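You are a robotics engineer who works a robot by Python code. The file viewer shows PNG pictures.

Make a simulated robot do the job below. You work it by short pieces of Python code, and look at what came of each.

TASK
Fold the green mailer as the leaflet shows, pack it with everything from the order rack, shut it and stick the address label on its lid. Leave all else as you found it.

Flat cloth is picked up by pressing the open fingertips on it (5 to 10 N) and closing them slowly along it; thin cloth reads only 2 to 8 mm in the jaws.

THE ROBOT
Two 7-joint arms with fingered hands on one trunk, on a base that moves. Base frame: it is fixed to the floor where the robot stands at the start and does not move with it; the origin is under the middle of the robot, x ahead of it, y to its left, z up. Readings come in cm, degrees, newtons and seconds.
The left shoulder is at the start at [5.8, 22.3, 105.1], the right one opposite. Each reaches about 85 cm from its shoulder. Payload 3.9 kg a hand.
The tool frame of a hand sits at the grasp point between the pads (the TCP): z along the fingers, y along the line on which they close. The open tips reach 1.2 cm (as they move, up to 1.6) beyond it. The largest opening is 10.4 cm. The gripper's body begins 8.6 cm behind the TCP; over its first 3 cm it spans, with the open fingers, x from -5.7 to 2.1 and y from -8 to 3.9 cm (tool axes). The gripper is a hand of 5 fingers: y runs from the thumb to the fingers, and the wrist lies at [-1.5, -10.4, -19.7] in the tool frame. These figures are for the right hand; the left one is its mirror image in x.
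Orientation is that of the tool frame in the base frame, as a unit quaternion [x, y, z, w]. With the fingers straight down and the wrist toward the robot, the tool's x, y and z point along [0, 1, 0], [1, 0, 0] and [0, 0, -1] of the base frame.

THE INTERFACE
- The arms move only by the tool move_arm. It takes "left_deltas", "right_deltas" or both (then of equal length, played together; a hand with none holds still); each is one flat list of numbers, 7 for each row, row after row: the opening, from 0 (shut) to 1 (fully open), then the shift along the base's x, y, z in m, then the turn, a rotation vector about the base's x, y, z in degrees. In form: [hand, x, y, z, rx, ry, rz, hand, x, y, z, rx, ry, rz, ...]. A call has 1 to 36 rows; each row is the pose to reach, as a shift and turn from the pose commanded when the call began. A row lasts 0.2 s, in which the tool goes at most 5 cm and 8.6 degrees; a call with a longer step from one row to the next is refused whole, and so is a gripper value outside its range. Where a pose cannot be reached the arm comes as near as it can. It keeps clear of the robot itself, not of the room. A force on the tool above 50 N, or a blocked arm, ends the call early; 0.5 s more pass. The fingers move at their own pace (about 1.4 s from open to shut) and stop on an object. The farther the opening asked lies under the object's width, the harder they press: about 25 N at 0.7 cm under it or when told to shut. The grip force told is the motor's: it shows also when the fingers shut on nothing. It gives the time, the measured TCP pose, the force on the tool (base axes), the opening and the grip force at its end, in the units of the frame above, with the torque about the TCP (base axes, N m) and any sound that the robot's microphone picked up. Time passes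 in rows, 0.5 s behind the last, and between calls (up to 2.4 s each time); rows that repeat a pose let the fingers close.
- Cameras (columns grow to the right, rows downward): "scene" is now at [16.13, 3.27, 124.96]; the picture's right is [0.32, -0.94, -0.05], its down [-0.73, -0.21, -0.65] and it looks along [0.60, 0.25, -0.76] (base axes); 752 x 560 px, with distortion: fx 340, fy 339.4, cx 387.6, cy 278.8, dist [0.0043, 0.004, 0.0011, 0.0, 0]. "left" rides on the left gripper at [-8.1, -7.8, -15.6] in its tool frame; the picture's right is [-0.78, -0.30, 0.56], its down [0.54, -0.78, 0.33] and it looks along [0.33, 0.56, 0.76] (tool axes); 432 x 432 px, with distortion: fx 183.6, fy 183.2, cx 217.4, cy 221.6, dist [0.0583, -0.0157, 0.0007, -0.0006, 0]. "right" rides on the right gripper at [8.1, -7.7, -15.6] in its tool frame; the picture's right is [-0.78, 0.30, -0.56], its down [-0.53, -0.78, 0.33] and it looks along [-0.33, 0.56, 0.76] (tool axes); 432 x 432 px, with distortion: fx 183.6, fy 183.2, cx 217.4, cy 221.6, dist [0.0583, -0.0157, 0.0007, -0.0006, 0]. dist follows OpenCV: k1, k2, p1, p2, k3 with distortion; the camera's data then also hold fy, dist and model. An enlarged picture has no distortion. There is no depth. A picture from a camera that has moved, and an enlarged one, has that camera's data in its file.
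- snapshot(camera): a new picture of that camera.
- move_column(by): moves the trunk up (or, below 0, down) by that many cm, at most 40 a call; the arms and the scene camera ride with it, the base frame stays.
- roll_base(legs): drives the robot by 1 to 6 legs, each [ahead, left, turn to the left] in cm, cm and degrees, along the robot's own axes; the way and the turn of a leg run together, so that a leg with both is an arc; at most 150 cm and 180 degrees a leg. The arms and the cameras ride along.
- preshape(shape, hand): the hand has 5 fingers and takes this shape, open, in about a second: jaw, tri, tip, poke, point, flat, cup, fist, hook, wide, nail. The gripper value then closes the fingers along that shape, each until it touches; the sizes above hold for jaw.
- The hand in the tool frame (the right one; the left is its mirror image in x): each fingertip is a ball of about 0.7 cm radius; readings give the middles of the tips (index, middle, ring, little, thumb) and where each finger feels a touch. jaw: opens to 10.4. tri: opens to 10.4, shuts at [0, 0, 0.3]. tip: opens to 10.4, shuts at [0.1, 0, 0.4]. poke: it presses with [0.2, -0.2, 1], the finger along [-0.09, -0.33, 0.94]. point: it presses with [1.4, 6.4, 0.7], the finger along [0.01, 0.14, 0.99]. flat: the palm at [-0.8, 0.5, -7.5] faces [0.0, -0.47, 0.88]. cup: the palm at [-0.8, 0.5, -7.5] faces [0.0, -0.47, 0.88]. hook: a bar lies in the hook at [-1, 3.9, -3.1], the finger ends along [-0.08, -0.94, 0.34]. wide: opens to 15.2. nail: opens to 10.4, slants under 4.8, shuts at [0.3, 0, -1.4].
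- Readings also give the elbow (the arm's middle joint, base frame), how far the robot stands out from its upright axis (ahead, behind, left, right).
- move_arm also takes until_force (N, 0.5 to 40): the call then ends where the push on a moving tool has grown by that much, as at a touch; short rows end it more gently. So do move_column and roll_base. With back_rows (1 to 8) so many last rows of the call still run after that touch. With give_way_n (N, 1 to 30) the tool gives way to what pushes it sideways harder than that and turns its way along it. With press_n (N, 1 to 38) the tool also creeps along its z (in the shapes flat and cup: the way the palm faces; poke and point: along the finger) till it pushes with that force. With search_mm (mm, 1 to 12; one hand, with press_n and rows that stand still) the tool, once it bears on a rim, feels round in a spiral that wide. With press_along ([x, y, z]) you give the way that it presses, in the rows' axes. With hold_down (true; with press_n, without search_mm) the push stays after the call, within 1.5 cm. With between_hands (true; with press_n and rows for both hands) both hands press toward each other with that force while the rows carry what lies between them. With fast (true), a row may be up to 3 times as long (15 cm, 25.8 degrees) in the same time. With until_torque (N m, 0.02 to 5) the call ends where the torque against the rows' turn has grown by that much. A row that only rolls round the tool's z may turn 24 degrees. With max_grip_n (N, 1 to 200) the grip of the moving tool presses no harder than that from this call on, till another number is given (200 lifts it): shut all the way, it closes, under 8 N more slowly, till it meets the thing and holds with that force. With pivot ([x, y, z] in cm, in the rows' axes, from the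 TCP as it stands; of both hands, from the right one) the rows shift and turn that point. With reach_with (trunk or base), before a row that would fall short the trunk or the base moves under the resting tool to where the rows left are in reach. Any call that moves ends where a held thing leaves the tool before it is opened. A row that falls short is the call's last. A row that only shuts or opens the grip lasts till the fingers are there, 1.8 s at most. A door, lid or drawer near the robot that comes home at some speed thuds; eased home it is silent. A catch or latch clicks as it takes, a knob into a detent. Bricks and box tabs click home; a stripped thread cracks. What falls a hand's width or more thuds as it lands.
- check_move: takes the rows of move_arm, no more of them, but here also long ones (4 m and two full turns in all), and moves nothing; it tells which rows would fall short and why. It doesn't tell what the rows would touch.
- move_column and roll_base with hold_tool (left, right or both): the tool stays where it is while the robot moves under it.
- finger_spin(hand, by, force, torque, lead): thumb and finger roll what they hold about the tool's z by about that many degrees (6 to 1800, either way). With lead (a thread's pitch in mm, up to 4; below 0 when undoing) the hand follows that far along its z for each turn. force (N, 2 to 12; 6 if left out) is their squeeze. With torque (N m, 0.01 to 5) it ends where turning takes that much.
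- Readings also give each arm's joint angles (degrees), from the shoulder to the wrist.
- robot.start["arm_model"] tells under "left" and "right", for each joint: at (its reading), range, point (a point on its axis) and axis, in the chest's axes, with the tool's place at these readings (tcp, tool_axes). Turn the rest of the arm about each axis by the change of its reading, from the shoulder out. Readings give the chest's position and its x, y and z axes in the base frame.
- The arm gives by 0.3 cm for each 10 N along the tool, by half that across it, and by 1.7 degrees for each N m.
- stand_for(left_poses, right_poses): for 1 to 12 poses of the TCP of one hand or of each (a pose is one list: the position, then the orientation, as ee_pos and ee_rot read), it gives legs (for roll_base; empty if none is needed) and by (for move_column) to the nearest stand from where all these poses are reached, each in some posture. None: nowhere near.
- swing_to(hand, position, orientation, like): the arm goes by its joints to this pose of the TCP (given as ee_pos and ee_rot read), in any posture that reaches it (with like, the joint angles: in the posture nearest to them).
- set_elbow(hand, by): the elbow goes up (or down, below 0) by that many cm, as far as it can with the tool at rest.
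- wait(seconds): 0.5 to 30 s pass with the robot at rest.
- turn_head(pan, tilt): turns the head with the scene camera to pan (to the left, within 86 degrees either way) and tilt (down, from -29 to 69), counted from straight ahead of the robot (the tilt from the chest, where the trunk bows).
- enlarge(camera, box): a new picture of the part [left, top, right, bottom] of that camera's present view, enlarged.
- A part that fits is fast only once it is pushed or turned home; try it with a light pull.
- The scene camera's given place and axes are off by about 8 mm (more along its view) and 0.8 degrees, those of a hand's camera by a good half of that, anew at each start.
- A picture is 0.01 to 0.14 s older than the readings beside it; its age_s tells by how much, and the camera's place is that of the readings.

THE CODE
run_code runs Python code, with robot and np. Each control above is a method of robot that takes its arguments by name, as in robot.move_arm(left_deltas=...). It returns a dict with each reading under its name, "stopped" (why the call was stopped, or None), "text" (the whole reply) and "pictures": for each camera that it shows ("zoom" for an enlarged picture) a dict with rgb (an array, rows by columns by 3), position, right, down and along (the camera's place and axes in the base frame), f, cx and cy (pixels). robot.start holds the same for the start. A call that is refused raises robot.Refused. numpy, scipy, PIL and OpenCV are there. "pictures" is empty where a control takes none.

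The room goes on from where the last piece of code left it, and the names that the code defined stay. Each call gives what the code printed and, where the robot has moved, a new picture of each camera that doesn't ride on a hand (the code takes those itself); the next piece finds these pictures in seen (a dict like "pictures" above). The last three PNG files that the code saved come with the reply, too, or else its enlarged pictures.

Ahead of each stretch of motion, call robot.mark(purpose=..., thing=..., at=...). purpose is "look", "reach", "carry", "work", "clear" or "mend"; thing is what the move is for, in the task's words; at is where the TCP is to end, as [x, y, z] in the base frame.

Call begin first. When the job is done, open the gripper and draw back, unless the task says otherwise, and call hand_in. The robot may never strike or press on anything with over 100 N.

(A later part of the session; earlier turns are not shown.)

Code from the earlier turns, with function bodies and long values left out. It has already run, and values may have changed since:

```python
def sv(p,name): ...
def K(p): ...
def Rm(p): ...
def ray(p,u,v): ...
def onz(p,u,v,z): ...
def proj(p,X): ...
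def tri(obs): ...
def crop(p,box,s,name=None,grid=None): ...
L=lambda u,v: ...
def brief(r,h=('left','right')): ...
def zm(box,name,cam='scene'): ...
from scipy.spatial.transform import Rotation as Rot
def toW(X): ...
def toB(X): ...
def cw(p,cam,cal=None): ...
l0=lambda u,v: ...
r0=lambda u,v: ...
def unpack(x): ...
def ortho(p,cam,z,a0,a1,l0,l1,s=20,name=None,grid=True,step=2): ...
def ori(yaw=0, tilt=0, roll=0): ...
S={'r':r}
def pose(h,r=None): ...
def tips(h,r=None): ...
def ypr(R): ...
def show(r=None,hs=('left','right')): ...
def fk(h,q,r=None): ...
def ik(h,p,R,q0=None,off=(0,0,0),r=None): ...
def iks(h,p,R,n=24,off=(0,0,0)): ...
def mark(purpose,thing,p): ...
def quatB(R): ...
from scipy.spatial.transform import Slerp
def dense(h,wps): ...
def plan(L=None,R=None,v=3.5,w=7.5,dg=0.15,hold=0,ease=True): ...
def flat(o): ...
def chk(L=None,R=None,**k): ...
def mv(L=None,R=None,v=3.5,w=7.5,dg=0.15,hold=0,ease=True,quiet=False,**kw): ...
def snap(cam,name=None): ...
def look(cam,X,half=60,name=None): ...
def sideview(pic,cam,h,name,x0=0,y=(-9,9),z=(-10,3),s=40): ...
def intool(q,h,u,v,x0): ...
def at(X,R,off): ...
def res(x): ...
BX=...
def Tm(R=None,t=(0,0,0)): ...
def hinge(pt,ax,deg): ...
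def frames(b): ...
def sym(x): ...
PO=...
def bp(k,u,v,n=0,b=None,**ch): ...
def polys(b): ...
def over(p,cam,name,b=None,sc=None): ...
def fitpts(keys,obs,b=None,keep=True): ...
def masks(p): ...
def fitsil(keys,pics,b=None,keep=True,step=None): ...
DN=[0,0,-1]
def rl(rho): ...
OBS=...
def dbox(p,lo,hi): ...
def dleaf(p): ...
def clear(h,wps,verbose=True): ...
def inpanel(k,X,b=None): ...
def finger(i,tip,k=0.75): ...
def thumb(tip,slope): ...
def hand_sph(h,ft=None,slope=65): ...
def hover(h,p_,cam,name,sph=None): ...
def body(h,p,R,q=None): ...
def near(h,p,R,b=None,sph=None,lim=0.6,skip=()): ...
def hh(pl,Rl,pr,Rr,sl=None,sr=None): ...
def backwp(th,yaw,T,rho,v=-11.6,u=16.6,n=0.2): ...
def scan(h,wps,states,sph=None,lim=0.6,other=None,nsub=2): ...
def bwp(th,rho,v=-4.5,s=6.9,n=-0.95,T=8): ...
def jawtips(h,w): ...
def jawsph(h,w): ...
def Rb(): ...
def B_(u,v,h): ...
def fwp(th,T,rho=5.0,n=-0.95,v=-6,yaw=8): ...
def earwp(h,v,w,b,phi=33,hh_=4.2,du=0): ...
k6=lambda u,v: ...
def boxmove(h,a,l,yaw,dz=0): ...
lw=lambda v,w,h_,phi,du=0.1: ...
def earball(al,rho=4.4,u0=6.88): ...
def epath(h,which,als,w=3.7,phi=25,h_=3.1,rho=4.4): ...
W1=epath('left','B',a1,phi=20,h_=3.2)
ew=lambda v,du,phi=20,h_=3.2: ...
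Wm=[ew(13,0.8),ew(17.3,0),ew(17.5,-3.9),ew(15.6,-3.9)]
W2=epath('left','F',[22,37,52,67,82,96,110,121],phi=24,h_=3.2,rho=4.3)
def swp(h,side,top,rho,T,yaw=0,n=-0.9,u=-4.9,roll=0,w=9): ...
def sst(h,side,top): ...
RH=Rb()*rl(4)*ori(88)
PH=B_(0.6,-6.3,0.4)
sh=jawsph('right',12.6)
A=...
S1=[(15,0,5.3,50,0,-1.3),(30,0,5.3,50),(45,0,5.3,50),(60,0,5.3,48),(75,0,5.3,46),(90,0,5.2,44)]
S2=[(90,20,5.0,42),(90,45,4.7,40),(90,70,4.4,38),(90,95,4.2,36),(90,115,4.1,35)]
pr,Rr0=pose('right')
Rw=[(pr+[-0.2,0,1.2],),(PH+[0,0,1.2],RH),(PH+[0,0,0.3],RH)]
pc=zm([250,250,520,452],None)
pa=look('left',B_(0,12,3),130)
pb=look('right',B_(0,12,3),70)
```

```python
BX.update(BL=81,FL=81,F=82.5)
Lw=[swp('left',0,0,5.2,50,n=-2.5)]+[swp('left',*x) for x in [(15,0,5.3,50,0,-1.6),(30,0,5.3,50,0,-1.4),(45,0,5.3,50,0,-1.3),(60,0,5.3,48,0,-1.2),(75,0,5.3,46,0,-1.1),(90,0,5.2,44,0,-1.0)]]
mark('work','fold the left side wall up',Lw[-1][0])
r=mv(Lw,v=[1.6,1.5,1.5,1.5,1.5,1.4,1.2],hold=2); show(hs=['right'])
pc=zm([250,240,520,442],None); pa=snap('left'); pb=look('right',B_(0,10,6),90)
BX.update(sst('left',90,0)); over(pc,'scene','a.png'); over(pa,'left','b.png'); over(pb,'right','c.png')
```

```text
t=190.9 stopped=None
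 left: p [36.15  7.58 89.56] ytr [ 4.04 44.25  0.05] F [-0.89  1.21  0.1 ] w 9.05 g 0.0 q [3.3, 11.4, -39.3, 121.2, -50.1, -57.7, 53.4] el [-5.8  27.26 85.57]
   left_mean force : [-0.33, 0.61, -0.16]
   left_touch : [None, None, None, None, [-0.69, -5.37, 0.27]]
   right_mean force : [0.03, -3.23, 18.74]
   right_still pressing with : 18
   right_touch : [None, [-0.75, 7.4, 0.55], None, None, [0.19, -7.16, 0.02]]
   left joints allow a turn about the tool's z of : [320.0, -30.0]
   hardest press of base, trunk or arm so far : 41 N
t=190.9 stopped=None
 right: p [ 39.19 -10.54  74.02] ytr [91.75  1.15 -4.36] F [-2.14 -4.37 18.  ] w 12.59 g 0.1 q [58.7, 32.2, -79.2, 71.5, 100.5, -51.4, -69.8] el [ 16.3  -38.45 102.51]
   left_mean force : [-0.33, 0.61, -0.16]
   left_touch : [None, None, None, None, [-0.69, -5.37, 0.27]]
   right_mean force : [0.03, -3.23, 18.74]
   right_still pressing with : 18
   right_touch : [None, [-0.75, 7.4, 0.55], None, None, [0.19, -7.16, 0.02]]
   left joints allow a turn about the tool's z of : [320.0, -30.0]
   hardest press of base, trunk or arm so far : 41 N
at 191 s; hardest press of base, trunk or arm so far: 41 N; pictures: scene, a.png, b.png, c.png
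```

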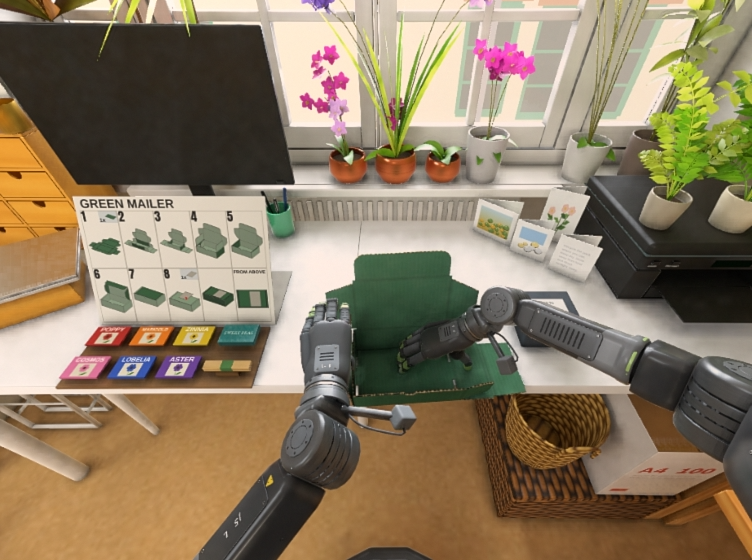

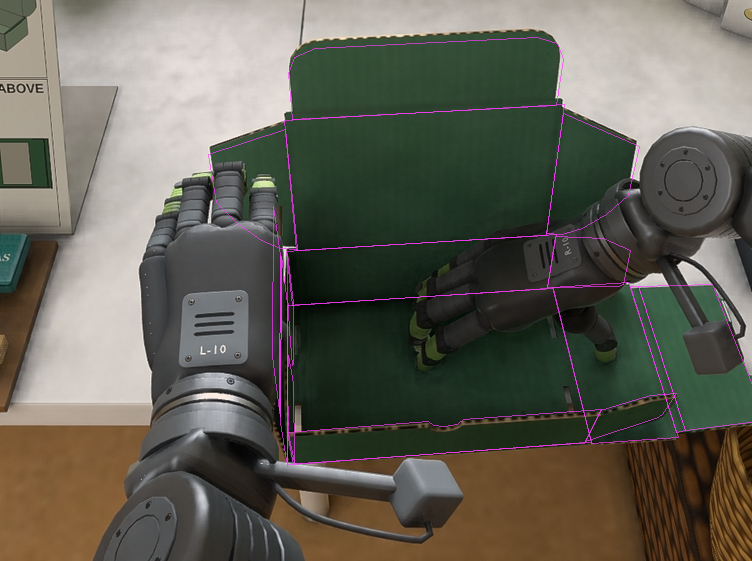

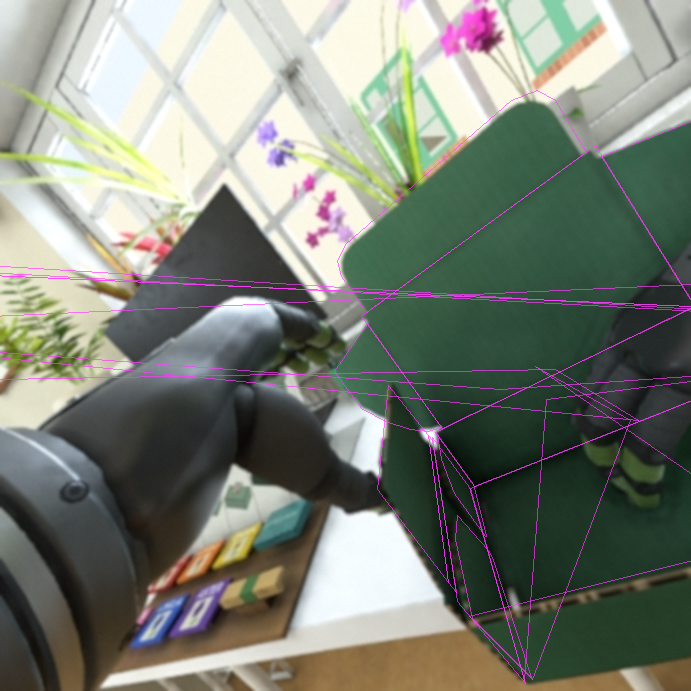

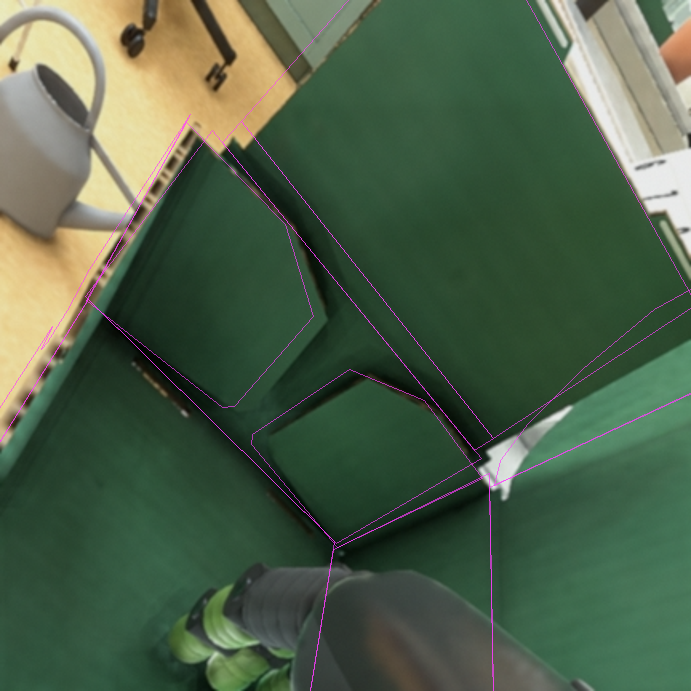

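```python
Lw=[swp('left',*x) for x in [(90,20,5.0,42),(90,45,4.7,40),(90,70,4.4,38)]]
mark('work','roll the left inner wall over',Lw[-1][0])
r=mv(Lw,v=0.9,hold=2); show(hs=['right'])
pc=zm([250,240,520,442],None); pa=look('left',B_(-3,9,5),90); pb=look('right',B_(0,10,6),90)
BX.update(sst('left',90,70)); over(pc,'scene','a.png'); over(pa,'left','b.png'); over(pb,'right','c.png')
```

```text
t=193.4 stopped=None
 left: p [36.74  2.69 86.53] ytr [ 3.31 37.5   0.38] F [1.55 1.   2.7 ] w 8.96 g 0.1 q [13.0, 10.2, -50.1, 113.1, -46.4, -68.7, 58.6] el [-0.2  25.98 86.48]
   left_mean force : [0.14, 1.89, 2.1]
   left_touch : [None, None, None, None, [-0.43, -6.0, 0.98]]
   right_mean force : [-0.38, -4.17, 19.53]
   right_still pressing with : 18
   right_touch : [None, [-0.69, 7.4, 0.47], None, None, [0.3, -7.12, 0.17]]
   left joints allow a turn about the tool's z of : [320.0, -30.0]
   hardest press of base, trunk or arm so far : 41 N
t=193.4 stopped=None
 right: p [ 39.2  -10.53  74.06] ytr [91.77  1.28 -4.27] F [-1.91 -3.6  19.1 ] w 12.52 g 0.1 q [58.7, 32.1, -79.1, 71.4, 100.7, -51.4, -70.1] el [ 16.3  -38.45 102.51]
   left_mean force : [0.14, 1.89, 2.1]
   left_touch : [None, None, None, None, [-0.43, -6.0, 0.98]]
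   right_mean force : [-0.38, -4.17, 19.53]
   right_still pressing with : 18
   right_touch : [None, [-0.69, 7.4, 0.47], None, None, [0.3, -7.12, 0.17]]
   left joints allow a turn about the tool's z of : [320.0, -30.0]
   hardest press of base, trunk or arm so far : 41 N
at 193 s; hardest press of base, trunk or arm so far: 41 N; pictures: scene, a.png, b.png, c.png
```

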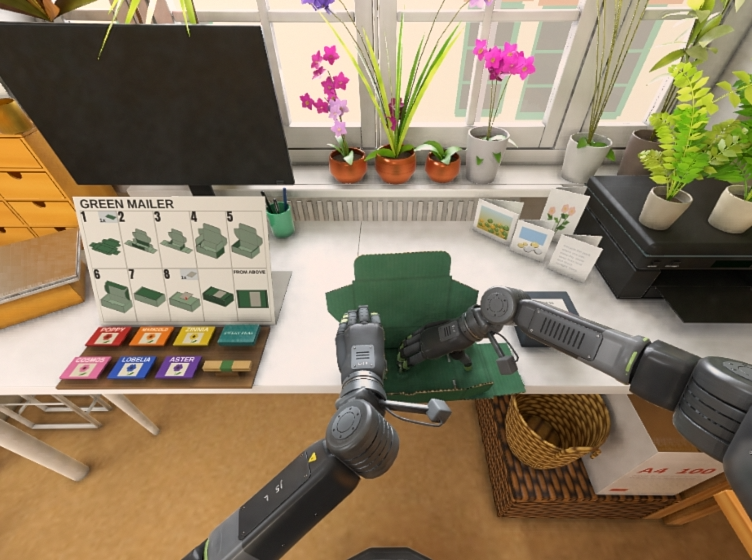

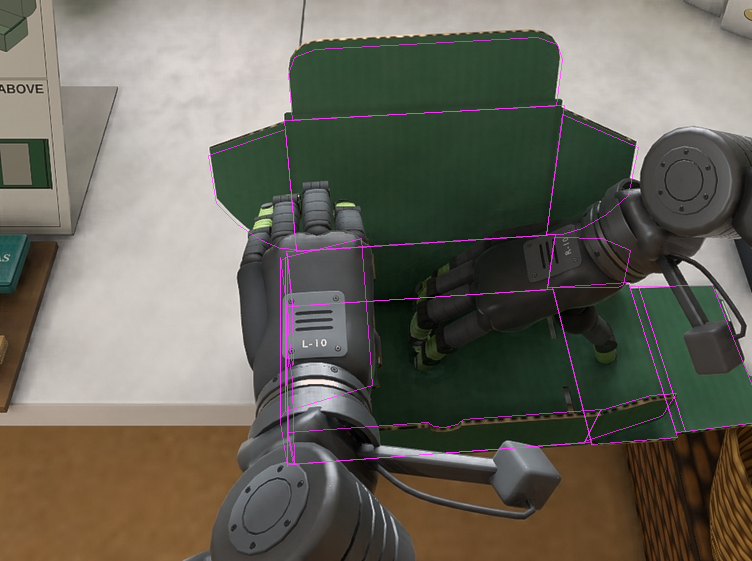

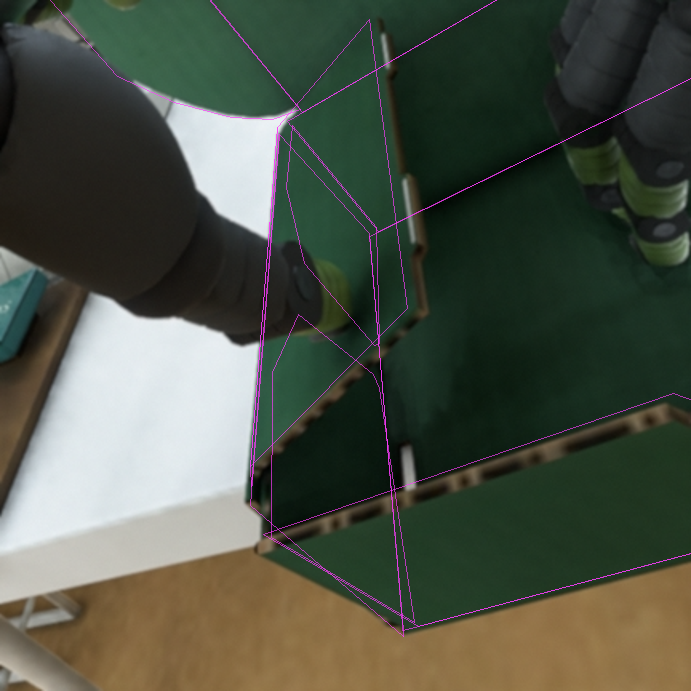

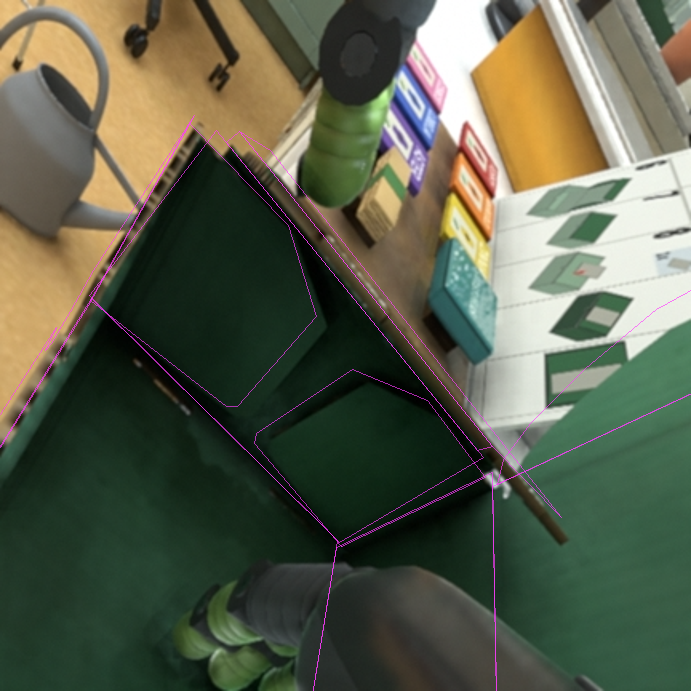

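```python
Lw=[swp('left',*x) for x in [(90,88,4.3,36),(90,104,4.2,33),(90,120,4.1,30)]]
scan('left',Lw,[sst('left',90,t) for t in(88,104,120)],jawsph('left',9),lim=0.9,nsub=1,other=pose('right'))
mark('work','roll the left inner wall over',Lw[-1][0])
r=mv(Lw,v=0.7,hold=2); show(hs=['right'])
pc=zm([250,240,520,442],None); pa=look('left',B_(-3,9,5),90); pb=look('right',B_(0,10,6),90)
BX.update(sst('left',90,120)); over(pc,'scene','a.png'); over(pa,'left','b.png'); over(pb,'right','c.png')
```

```text
1.0 [36.9  2.  84.9] [ 13   9 -50 110 -46 -68  60]  (17.1, 'cuff', 'table') (7.1, 'thumbtip', 'index1') | thumbtip/IL:0.0out thumb/IL:0.6out
2.0 [37.1  1.9 83.4] [ 13   9 -49 108 -43 -68  59]  (16.0, 'cuff', 'table') (6.6, 'thumbtip', 'index1') | thumbtip/IL:-0.0out thumb/IL:0.6out
3.0 [37.2  2.2 82. ] [ 14   9 -48 107 -40 -68  58]  (14.7, 'palm', 'table') (6.5, 'thumbtip', 'index1') | thumbtip/IL:0.0out thumb/IL:0.5out thumb/F:0.8in
t=195.8 stopped=None
 left: p [37.22  1.93 81.96] ytr [ 4.19 29.96 -0.17] F [ 0.54 -1.    2.4 ] w 9.28 g 0.1 q [13.8, 8.3, -49.0, 106.6, -40.5, -68.9, 58.8] el [-0.2  25.02 86.45]
   left_mean force : [0.56, -0.53, 3.1]
   left_touch : [None, None, None, None, [0.5, -5.97, 0.89]]
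   right_mean force : [-1.21, -2.98, 18.85]
   right_still pressing with : 18
   right_touch : [None, [-0.76, 7.39, 0.47], None, None, [0.08, -7.08, 0.11]]
   left joints allow a turn about the tool's z of : [300.0, -30.0]
   hardest press of base, trunk or arm so far : 41 N
t=195.8 stopped=None
 right: p [ 39.17 -10.54  74.02] ytr [91.4   0.96 -4.21] F [-1.41 -3.34 19.  ] w 12.58 g 0.0 q [58.8, 32.1, -79.3, 71.5, 100.3, -51.2, -69.5] el [ 16.28 -38.8  102.92]
   left_mean force : [0.56, -0.53, 3.1]
   left_touch : [None, None, None, None, [0.5, -5.97, 0.89]]
   right_mean force : [-1.21, -2.98, 18.85]
   right_still pressing with : 18
   right_touch : [None, [-0.76, 7.39, 0.47], None, None, [0.08, -7.08, 0.11]]
   left joints allow a turn about the tool's z of : [300.0, -30.0]
   hardest press of base, trunk or arm so far : 41 N
at 196 s; hardest press of base, trunk or arm so far: 41 N; pictures: scene, a.png, b.png, c.png
```

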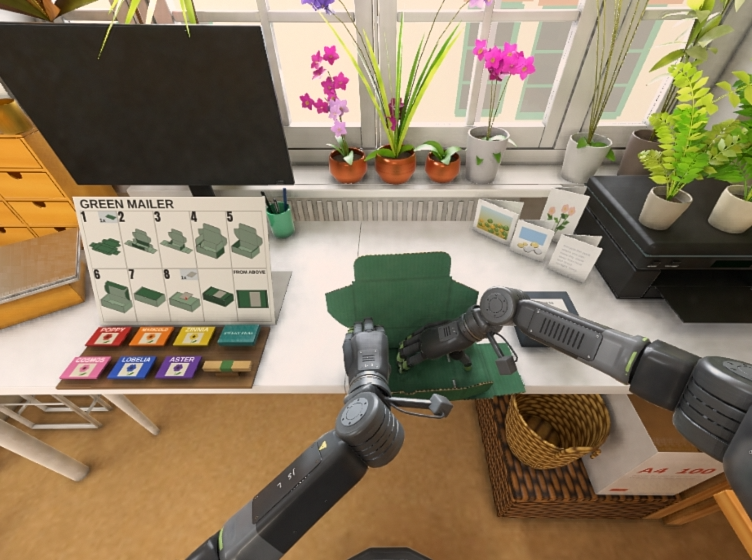

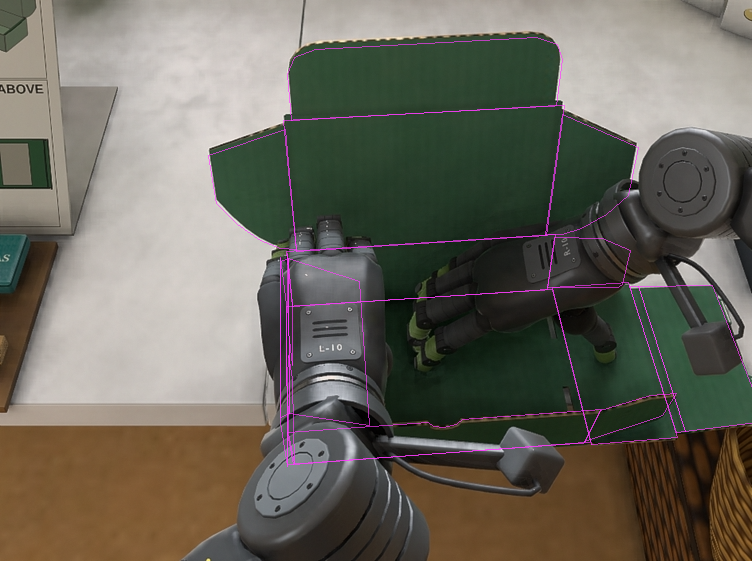

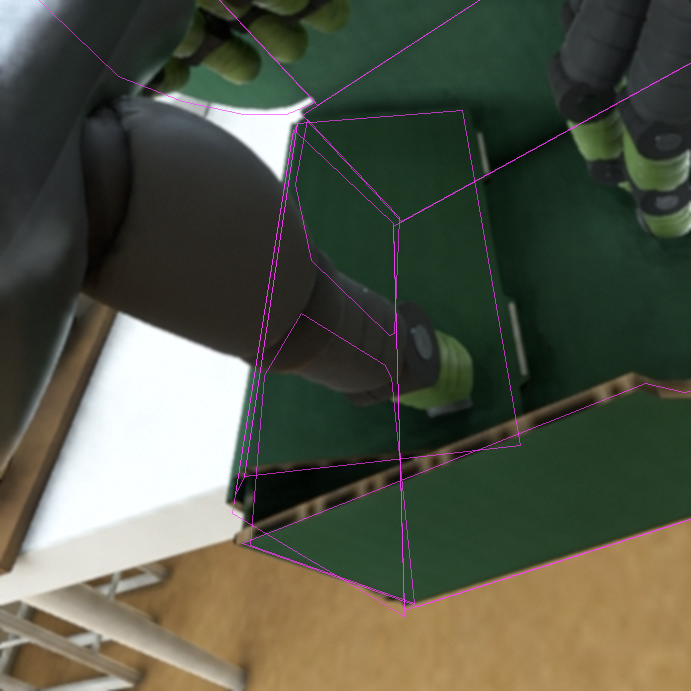

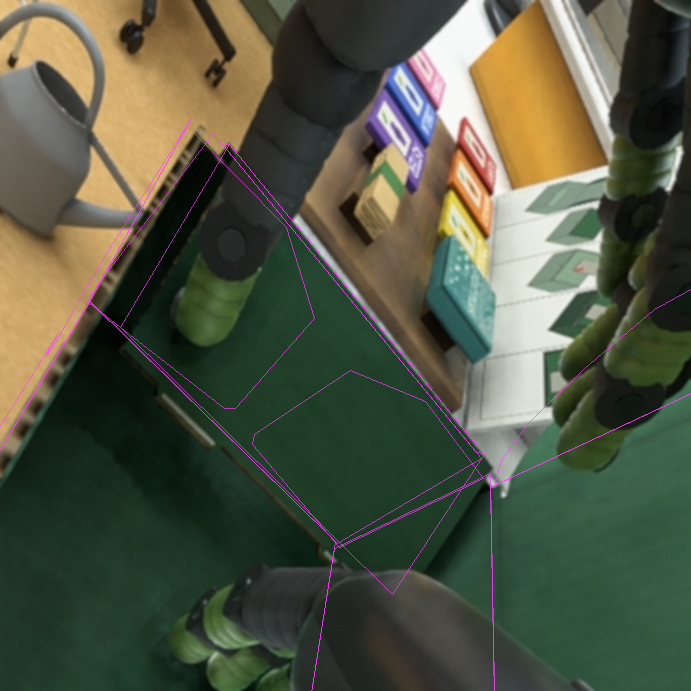

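```python
names=[k for k,v in globals().items() if callable(v) and not k.startswith('_') and getattr(v,'__module__',None) in (None,'__main__',globals().get('__name__'))]
show(S['r'])
look('scene',B_(0,3,3),19,'a1.png')
p=snap('left'); sv(p,'a2.png') if False else None
```

```text
t=195.8 stopped=None
 left: p [37.22  1.93 81.96] ytr [ 4.19 29.96 -0.17] F [ 0.54 -1.    2.4 ] w 9.28 g 0.1 q [13.8, 8.3, -49.0, 106.6, -40.5, -68.9, 58.8] el [-0.2  25.02 86.45]
 right: p [ 39.17 -10.54  74.02] ytr [91.4   0.96 -4.21] F [-1.41 -3.34 19.  ] w 12.58 g 0.0 q [58.8, 32.1, -79.3, 71.5, 100.3, -51.2, -69.5] el [ 16.28 -38.8  102.92]
   left_mean force : [0.56, -0.53, 3.1]
   left_touch : [None, None, None, None, [0.5, -5.97, 0.89]]
   right_mean force : [-1.21, -2.98, 18.85]
   right_still pressing with : 18
   right_touch : [None, [-0.76, 7.39, 0.47], None, None, [0.08, -7.08, 0.11]]
   left joints allow a turn about the tool's z of : [300.0, -30.0]
   hardest press of base, trunk or arm so far : 41 N
at 196 s; hardest press of base, trunk or arm so far: 41 N; pictures: a1.png
```

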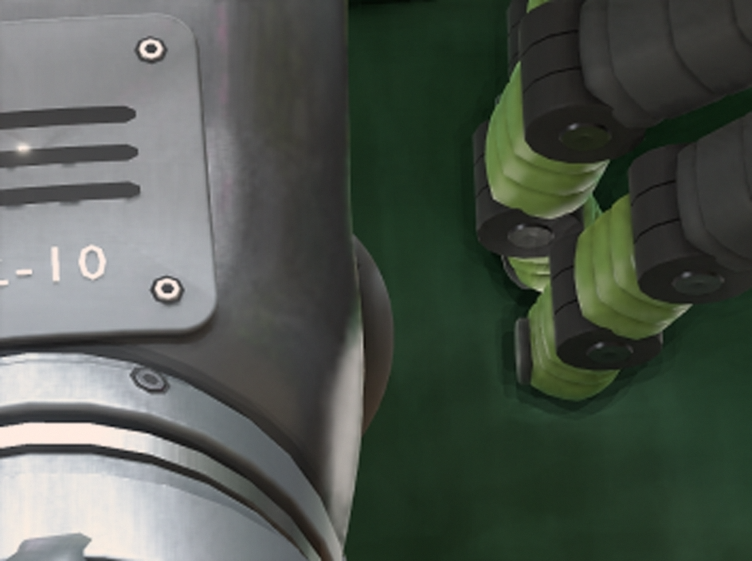

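```python
ps=snap('scene'); pl=snap('left'); pr=snap('right')
z=look('scene',B_(3,0,3),130,None)
over(z,'scene','a1.png'); over(pl,'left','a2.png'); over(pr,'right','a3.png')
print(PO)
print(tips('left'),tips('right'))
print([inpanel('base',x).round(1) for x in tips('left')],[inpanel('base',x).round(1) for x in tips('right')])
```

```text
{'base': [(-6.72, 11), (6.72, 11), (6.72, -11), (-6.72, -11)], 'F': [(-6.72, 10.55), (-13.15, 10.55), (-13.15, 1.15), (-12.35, 0.8), (-12.0, 0), (-12.0, 0), (-12.35, -0.8), (-13.15, -1.15), (-13.15, -10.55), (-6.72, -10.55)], 'B': [(6.72, 10.55), (13.2, 10.55), (13.2, -10.55), (6.72, -10.55)], 'lid': [(13.2, 9.78), (26.25, 9.78), (26.25, -9.78), (13.2, -9.78)], 'T': [(26.25, 9.22), (30.2, 9.22), (31.5, 8.7), (32.1, 7.3), (32.1, -7.3), (31.5, -8.7), (30.2, -9.22), (26.25, -9.22)], 'BL': [(6.95, 10.5), (6.95, 16.4), (7.25, 16.7), (11.35, 16.7), (12.75, 14.3), (12.95, 10.5)], 'FL': [(-6.95, 10.5), (-6.95, 16.4), (-7.25, 16.7), (-11.35, 16.7), (-12.75, 14.3), (-12.95, 10.5)], 'WL': [(13.35, 9.75), (13.6, 11.0), (14.6, 12.4), (16.5, 14.0), (18.8, 15.28), (23.5, 15.28), (25.45, 9.75)], 'OL': [(-6.85, 11), (-6.85, 17.4), (6.85, 17.4), (6.85, 11)], 'SL': [(-6.45, 17.4), (-6.4, 18.1), (6.4, 18.1), (6.45, 17.4)], 'IL': [(-6.4, 18.1), (-6.08, 24.28), (6.08, 24.28), (6.4, 18.1)], 'BR': [(6.95, -10.5), (6.95, -16.4), (7.25, -16.7), (11.35, -16.7), (12.75, -14.3), (12.95, -10.5)], 'FR': [(-6.95, -10.5), (-6.95, -16.4), (-7.25, -16.7), (-11.35, -16.7), (-12.75, -14.3), (-12.95, -10.5)], 'WR': [(13.35, -9.75), (13.6, -11.0), (14.6, -12.4), (16.5, -14.0), (18.8, -15.28), (23.5, -15.28), (25.45, -9.75)], 'OR': [(-6.85, -11), (-6.85, -17.4), (6.85, -17.4), (6.85, -11)], 'SR': [(-6.45, -17.4), (-6.4, -18.1), (6.4, -18.1), (6.45, -17.4)], 'IR': [(-6.4, -18.1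), (-6.08, -24.28), (6.08, -24.28), (6.4, -18.1)]}
[[42.02  1.73 84.18]
 [41.82  3.42 84.18]
 [41.51  4.98 84.55]
 [40.56  6.45 85.95]
 [32.85  1.39 79.  ]] [[ 38.37  -3.62  74.45]
 [ 40.05  -3.47  74.51]
 [ 41.79  -3.45  74.95]
 [ 43.15  -3.82  77.1 ]
 [ 39.2  -17.55  74.38]]
[array([ 4.3,  5.6, 10.5]), array([ 4.2,  7.3, 10.5]), array([ 4. ,  8.9, 10.8]), array([ 3.1, 10.4, 12.2]), array([-4.9,  5.9,  5.3])] [array([0.3, 0.5, 0.8]), array([2. , 0.6, 0.8]), array([3.7, 0.5, 1.3]), array([5. , 0. , 3.4]), array([  0.2, -13.4,   0.7])]
at 196 s; hardest press of base, trunk or arm so far: 41 N; pictures: a1.png, a2.png, a3.png
```

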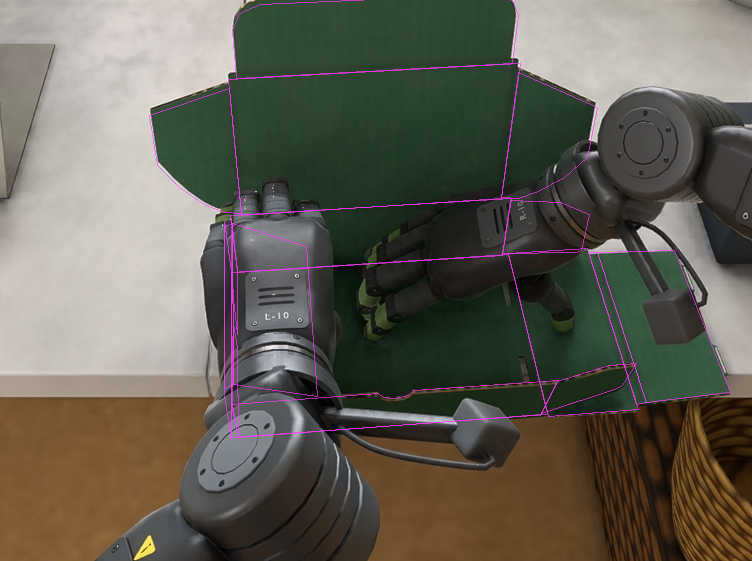

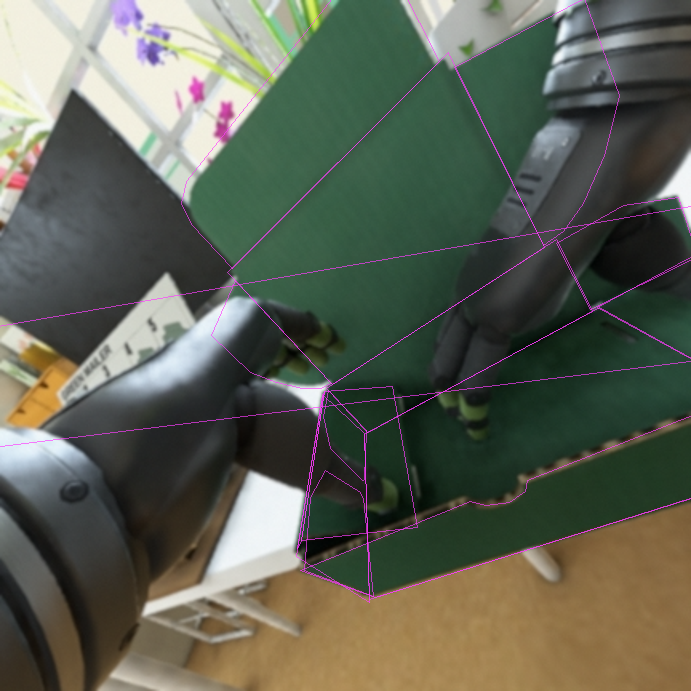

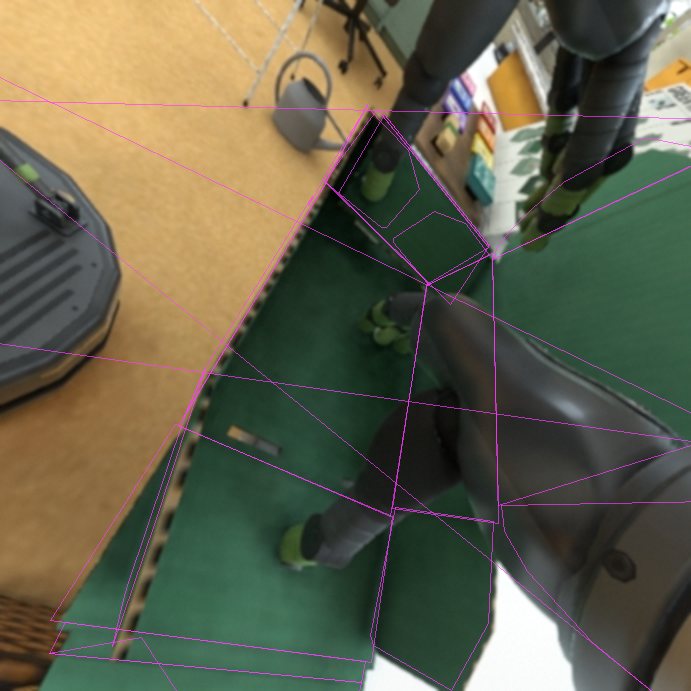

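```python
def pinch(h,side,top,d,rho,u=-1.2,nt=-0.9,nf=-0.9,yaw=0):
    s_=1 if h=='left' else -1; k='L' if s_>0 else 'R'; ch={'O'+k:side,'S'+k:top/2,'I'+k:top/2}
    T=inpanel('base',bp('O'+k,u,s_*(11+d),nt,**ch)); F=inpanel('base',bp('I'+k,u,s_*(18.1+rho),nf,**ch))
    dv=s_*(T[1]-F[1]); dh=F[2]-T[2]; w=np.hypot(dv,dh)-1.44; tl=np.degrees(np.arctan2(dh,dv))+np.degrees(0.13/(w+1.44))
    R=Rb()*ori(-s_*(90-yaw),tl); t=jawtips(h,w)[4]
    return (at(B_(*T),R,t),R,w/15.2)
def thumbat(h,u,v,hh_,yaw,tl,w):
    s_=1 if h=='left' else -1; R=Rb()*ori(s_*yaw,tl); return (at(B_(u,s_*v,hh_),R,jawtips(h,w)[4]),R,w/15.2)
def scan2(h,wps,states,lim=0.5,other=None,nsub=2):
    pts=dense(h,wps); q=np.array(S['r'][h+'_joint angles'])
    for i in range(1,len(pts)):
        sl=Slerp([0,1],Rot.concatenate([pts[i-1][1],pts[i][1]])); b0=states[max(i-2,0)]; b1=states[i-1]
        for t in np.arange(1,nsub+1)/nsub:
            p=pts[i-1][0]*(1-t)+pts[i][0]*t; R=sl(t); b={k:b0[k]*(1-t)+b1[k]*t for k in b1}; q,e,_=ik(h,p,R,q); best=(99,)
            w=15.2*(pts[i-1][2]*(1-t)+pts[i][2]*t); sph=jawsph(h,w)
            for nme,c,r_ in body(h,p,R,q):
                for o,(lo,hi) in OBS.items(): best=min(best,(round(float(dbox(c,lo,hi)-r_),1),nme,o))
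                best=min(best,(round(float(dleaf(c)-r_),1),nme,'leaflet'))
            x=''
            if other: x=hh(*other,p,R,None,sph) if h=='right' else hh(p,R,*other,sph,None)
            print(f"{i-1+t:.1f}",p.round(1),ypr(R).round() if t==1 else '','w%.1f'%w,q.round().astype(int) if t==1 else '','E%.1f'%e if e>.2 else '',best,x,'|',near(h,p,R,b,sph,lim))
h='left'
W1=[thumbat(h,-4.6,7.5,9.5,-12,33,8.5),thumbat(h,-3.5,13,11.2,-45,38,8),thumbat(h,-2,16,8.5,-72,42,8),thumbat(h,-1.2,15.6,5.5,-88,45,8)]
St1=[sst(h,80,85),sst(h,62,80),sst(h,62,80),sst(h,62,80)]
P2=[(62,80,5.0,5.0),(76,80,4.8,4.6),(90,82,4.6,4.3),(90,100,4.5,4.2),(90,120,4.3,4.1),(90,140,4.0,4.0),(90,160,3.5,3.9),(90,178,3.0,3.8)]
W2=[pinch(h,*x) for x in P2]; St2=[sst(h,x[0],x[1]) for x in P2]
scan2(h,W1+W2,St1+St2,other=pose('right'))
chk(L=W1)
print([ (j['at'],j['range']) for j in robot.start['arm_model']['left']['joints']] if 'joints' in robot.start['arm_model']['left'] else robot.start['arm_model']['left'].keys())
```

```text
0.5 [37.1  2.2 84. ]  w8.8   (16.6, 'cuff', 'table') (7.3, 'thumbtip', 'index1') | thumb/IL:-0.7in thumbtip/IL:0.0in
1.0 [37.   2.4 86.1] [-8. 33. -0.] w8.5 [ 17  18 -49 116 -28 -62  52]  (18.4, 'cuff', 'table') (8.5, 'thumbtip', 'index1') | 
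1.5 [36.7  4.3 87.1]  w8.2   (18.6, 'cuff', 'table') (10.5, 'indextip', 'palm') | 
2.0 [36.5  6.2 88. ] [-41.  38.   0.] w8.0 [ 32  49 -58 116   4 -21  49]  (18.4, 'cuff', 'rack') (12.0, 'indextip', 'palm') | 
2.5 [36.4  7.4 86.8]  w8.0   (14.5, 'wrist', 'rack') (11.7, 'indextip', 'middle1') | 
3.0 [36.3  8.5 85.5] [-68.  42.   0.] w8.0 [ 55  53 -85  94  -1  25  60]  (10.9, 'wrist', 'rack') (11.6, 'indextip', 'middle1') | 
3.5 [36.3  8.3 84.1]  w8.0   (8.2, 'wrist', 'rack') (10.6, 'middletip', 'middle1') | 
4.0 [36.2  8.2 82.7] [-84.  45.  -0.] w8.0 [ 58  44 -89  73  -5  51  60]  (6.0, 'wrist', 'rack') (9.6, 'middletip', 'middle1') | 
4.5 [36.1  8.2 81.8]  w6.9   (2.2, 'wrist', 'rack') (9.8, 'middletip', 'middle1') | thumbtip/OL:0.3out indextip/IL:0.3out middletip/IL:0.3out
5.0 [36.1  8.3 80.9] [-86.  60.   0.] w5.7 [ 49  34 -83  54   2  73  51]  (-1.6, 'wrist', 'rack') (10.0, 'middletip', 'middle1') | middletip/IL:-0.1out thumbtip/OL:0.0out indextip/IL:-0.0out ringtip/IL:0.3out
5.5 [36.1  7.5 80.9]  w5.6   (0.6, 'wrist', 'rack') (8.9, 'middletip', 'middle1') | middletip/IL:-0.1out thumbtip/OL:0.0out indextip/IL:-0.0out ringtip/IL:0.3out
6.0 [36.2  6.7 80.9] [-86.  49.   0.] w5.4 [ 55  38 -87  65  -4  58  56]  (2.8, 'wrist', 'rack') (7.9, 'middletip', 'middle1') | middletip/IL:-0.1out thumbtip/OL:-0.0out indextip/IL:-0.0out ringtip/IL:0.3out
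6.5 [36.3  5.9 80.7]  w5.3   (5.0, 'wrist', 'rack') (6.8, 'middletip', 'middle1') | middletip/IL:-0.1out thumbtip/OL:0.0out indextip/IL:-0.0out ringtip/IL:0.3out
7.0 [36.3  5.1 80.5] [-86.  36.   0.] w5.2 [ 63  39 -96  74 -11  43  66]  (7.1, 'wrist', 'rack') (5.7, 'middletip', 'middle1') | middletip/IL:-0.1out thumbtip/OL:0.0out indextip/IL:-0.0out ringtip/IL:0.3out
7.5 [36.3  5.  80.1]  w5.0   (8.8, 'wrist', 'rack') (5.3, 'middletip', 'middle1') | middletip/IL:-0.1out thumbtip/OL:0.0out indextip/IL:-0.0out ringtip/IL:0.3out
8.0 [36.3  4.9 79.8] [-86.  25.  -0.] w4.8 [  73   38 -106   79  -18   35   77]  (10.5, 'wrist', 'rack') (4.9, 'middle2', 'middle1') | thumbtip/OL:0.0out indextip/IL:-0.0out middletip/IL:-0.0out ringtip/IL:0.3out
8.5 [36.3  4.9 79.4]  w4.5   (12.1, 'wrist', 'rack') (4.5, 'middle2', 'middle1') | middletip/IL:-0.1out thumbtip/OL:0.0out indextip/IL:-0.0out ringtip/IL:0.3out thumb/OL:0.5out
9.0 [36.3  4.9 78.9] [-86.  13.   0.] w4.2 [  83   33 -119   82  -23   28   89]  (11.9, 'palm', 'table') (4.1, 'middle2', 'middle1') | thumbtip/OL:0.0out indextip/IL:-0.0out middletip/IL:-0.0out ringtip/IL:0.3out thumb/OL:0.4out
9.5 [36.3  5.1 78.5]  w3.8   (11.4, 'palm', 'table') (4.0, 'middle2', 'middle1') | thumbtip/OL:0.0out indextip/IL:-0.0out middletip/IL:-0.0out ringtip/IL:0.3out thumb/OL:0.4out
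10.0 [36.3  5.2 78.1] [-86.   3.   0.] w3.4 [  92   26 -131   82  -26   24   99]  (10.9, 'palm', 'table') (4.0, 'middle1', 'middle1') | thumbtip/OL:0.0out indextip/IL:0.0out middletip/IL:-0.0out thumb/OL:0.3out ringtip/IL:0.3out
10.5 [36.3  5.5 77.8]  w2.9   (10.4, 'palm', 'table') (4.0, 'middle1', 'middle1') | thumbtip/OL:0.0out indextip/IL:-0.0out middletip/IL:-0.0out ringtip/IL:0.2out thumb/OL:0.3out
11.0 [36.3  5.7 77.4] [-86.  -3.   0.] w2.3 [  96   20 -138   82  -27   22  105]  (9.9, 'palm', 'table') (4.0, 'middle1', 'middle1') | thumbtip/OL:0.0out indextip/IL:0.0out middletip/IL:-0.0out ringtip/IL:0.2out thumb/OL:0.3out
11.5 [36.2  6.  77.1]  w1.8   (9.6, 'palm', 'table') (4.2, 'middle1', 'middle1') | thumbtip/OL:-0.0out indextip/IL:0.0out middletip/IL:-0.0out ringtip/IL:0.1out thumb/OL:0.3out littletip/IL:0.3out thumbtip/FL:0.5out
12.0 [36.2  6.3 76.9] [-86.  -5.   0.] w1.2 [  96   19 -140   82  -27   22  106]  (9.3, 'palm', 'table') (4.6, 'middle1', 'middle1') | thumbtip/OL:0.0out indextip/IL:0.0out middletip/IL:-0.0out ringtip/IL:0.1out littletip/IL:0.1out thumb/OL:0.3out little/IL:0.4out thumbtip/FL:0.5out
13 rows: every row is in reach
left fingertips at the last pose, as now bent (base frame): [[40.8, 48.5, 86.1], [42.4, 49.2, 86.1], [43.8, 50.1, 86.4], [44.8, 51.7, 87.5], [38.4, 55.5, 78.6]]
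dict_keys(['at', 'range', 'point', 'axis', 'slides', 'tcp', 'tool_axes'])
at 196 s; hardest press of base, trunk or arm so far: 41 N; pictures: scene
```

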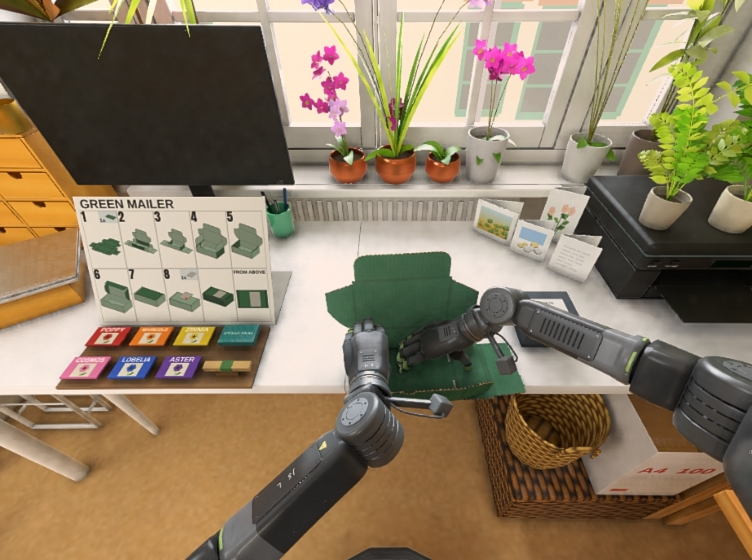

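```python
W1[-1]=thumbat(h,-1.2,15.8,5.3,-88,42,8)
mark('reach','green mailer: left side wall',W1[-1][0])
r=mv(L=W1,v=3.0)
pl=snap('left'); pr=snap('right'); z=look('scene',B_(0,8,3),90,None)
b=sst('left',62,80)
over(z,'scene','a1.png',b); over(pl,'left','a2.png',b); over(pr,'right','a3.png',b)
```

```text
t=199.5 stopped=None
 left: p [36.28  8.32 82.18] ytr [-84.27  42.32   0.14] F [ 0.06 -0.85  0.5 ] w 8.07 g 0.1 q [67.3, 43.2, -104.2, 74.9, 6.1, 48.3, 53.4] el [ 14.58  42.85 107.35]
   right_still pressing with : 18
   right_touch : [None, [-0.66, 7.29, 0.37], None, None, [0.32, -7.12, 0.11]]
   left joints allow a turn about the tool's z of : [250.0, -220.0]
   hardest press of base, trunk or arm so far : 41 N
at 200 s; hardest press of base, trunk or arm so far: 41 N; pictures: scene, a1.png, a2.png, a3.png
```

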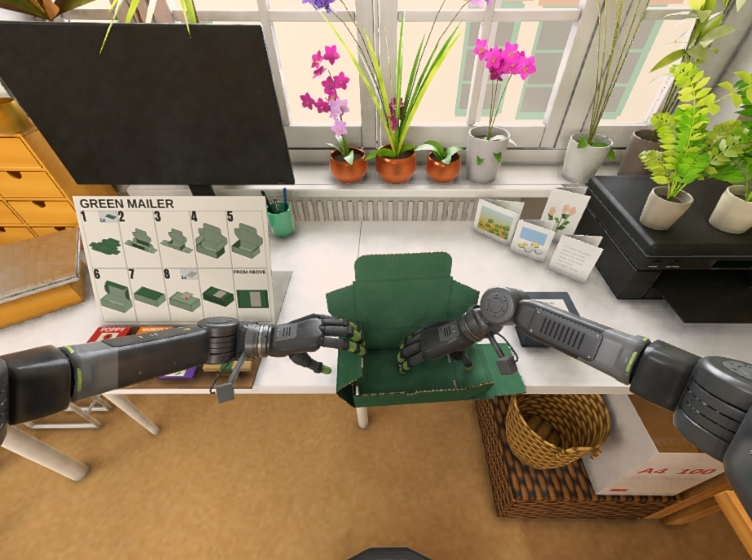

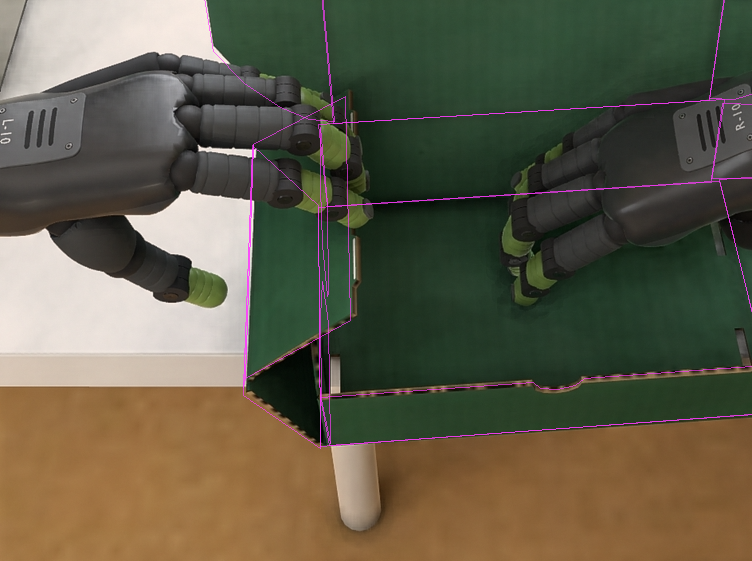

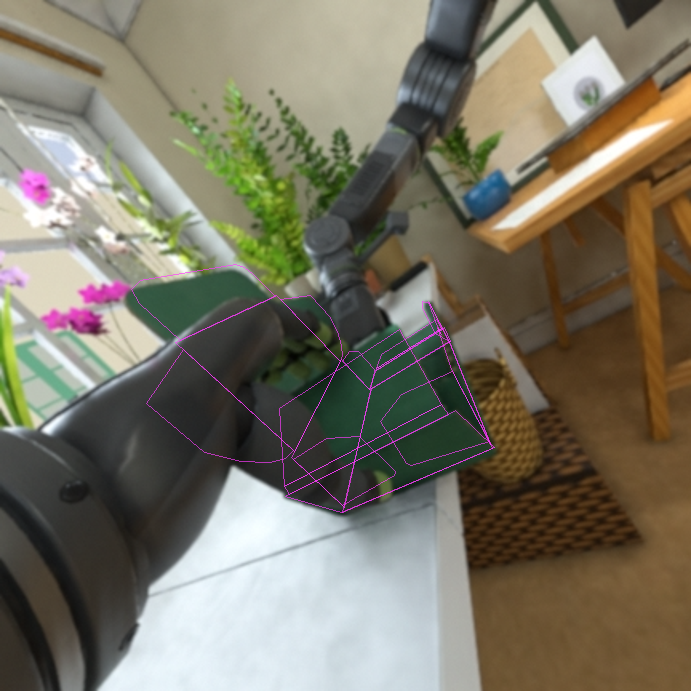

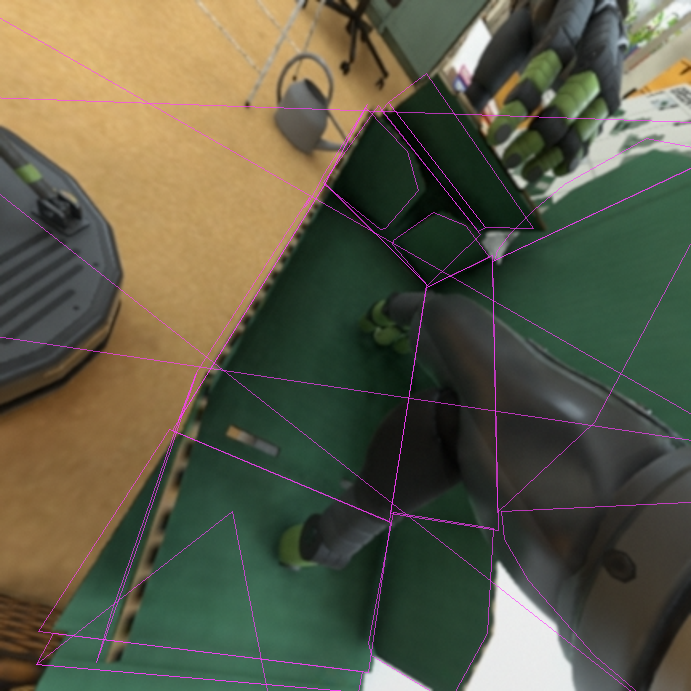

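```python
P2=[(90,86,4.6,4.3),(90,100,4.5,4.2),(90,120,4.3,4.1),(90,138,4.0,4.0),(90,152,3.7,3.9)]
W2=[thumbat(h,-1.2,13.6,4.8,-90,41,7.6),thumbat(h,-1.2,12.2,4.6,-90,38,6.6)]+[pinch(h,*x) for x in P2]
St2=[sst(h,68,80),sst(h,86,80)]+[sst(h,x[0],x[1]) for x in P2]
scan2(h,W2,St2,other=pose('right'),nsub=1)
mark('work','green mailer: roll the left inner wall down',W2[-1][0])
r=mv(L=W2,v=1.0,w=4.5,dg=0.04)
print([inpanel('base',x).round(2) for x in tips('left')])
pl=snap('left'); pr=snap('right'); z=look('scene',B_(0,8,3),70,None)
b=sst('left',90,152)
over(z,'scene','a1.png',b); over(pl,'left','a2.png',b); over(pr,'right','a3.png',b)
```

```text
1.0 [36.2  6.1 81.7] [-86.  41.   0.] w7.6 [  68   40 -105   73    5   48   55]  (6.4, 'wrist', 'rack') (7.0, 'middletip', 'middle1') | thumbtip/OL:-0.3out thumb/OL:0.0out thumb/SL:0.2out thumbtip/SL:0.5in
2.0 [36.3  4.9 81. ] [-86.  38.   0.] w6.6 [  69   38 -107   74    4   44   56]  (6.9, 'wrist', 'rack') (5.6, 'middletip', 'middle1') | thumbtip/OL:-0.0out indextip/IL:0.2out middletip/IL:0.2out
3.0 [36.3  5.  80.4] [-86.  33.   0.] w5.2 [  73   38 -110   76    2   40   59]  (8.0, 'wrist', 'rack') (5.4, 'middletip', 'middle1') | middletip/IL:-0.1out thumbtip/OL:0.0out indextip/IL:-0.0out ringtip/IL:0.3out thumbtip/FL:0.5out
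4.0 [36.3  4.9 79.8] [-86.  25.  -0.] w4.8 [  79   35 -118   79   -2   33   66]  (10.5, 'wrist', 'rack') (4.9, 'middle2', 'middle1') | thumbtip/OL:0.0out indextip/IL:-0.0out middletip/IL:-0.0out ringtip/IL:0.3out
5.0 [36.3  4.9 78.9] [-86.  13.   0.] w4.2 [  89   29 -130   82   -4   26   76]  (11.9, 'palm', 'table') (4.0, 'middle2', 'middle1') | thumbtip/OL:0.0out indextip/IL:-0.0out middletip/IL:-0.0out ringtip/IL:0.3out thumb/OL:0.4out
6.0 [36.3  5.2 78.2] [-86.   5.   0.] w3.5 [  95   23 -139   83   -5   22   83]  (11.0, 'palm', 'table') (3.9, 'middle2', 'middle1') | thumbtip/OL:0.0out indextip/IL:0.0out middletip/IL:-0.0out thumb/OL:0.3out ringtip/IL:0.3out
7.0 [36.3  5.5 77.7] [-86.  -0.   0.] w2.8 [  98   18 -144   83   -5   21   87]  (10.3, 'palm', 'table') (3.9, 'middle1', 'middle1') | thumbtip/OL:0.0out indextip/IL:0.0out middletip/IL:-0.0out ringtip/IL:0.2out thumb/OL:0.3out
t=203.0 stopped=None
 left: p [36.47  5.19 78.25] ytr [-86.2   -0.56   0.8 ] F [-1.61 -2.96  8.7 ] w 4.49 g 25.3 q [99.1, 18.4, -143.0, 83.9, -8.1, 19.8, 90.1] el [ 23.42  30.91 120.22]
   left_touch : [[-0.6, 3.29, -0.63], [1.1, 3.31, -0.74], [2.79, 3.34, -0.65], [4.18, 3.36, -0.93], [0.0, -2.57, 0.21]]
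   right_still pressing with : 18
   right_touch : [None, [-0.68, 7.41, 0.55], None, None, [0.18, -7.02, 0.01]]
   left joints allow a turn about the tool's z of : [340.0, -190.0]
   hardest press of base, trunk or arm so far : 41 N
[array([-1.63,  6.36,  4.29]), array([0.1 , 6.59, 4.31]), array([1.72, 6.01, 4.51]), array([3.17, 5.9 , 5.83]), array([-1.07, 12.53,  4.27])]
at 203 s; hardest press of base, trunk or arm so far: 41 N; pictures: scene, a1.png, a2.png, a3.png
```

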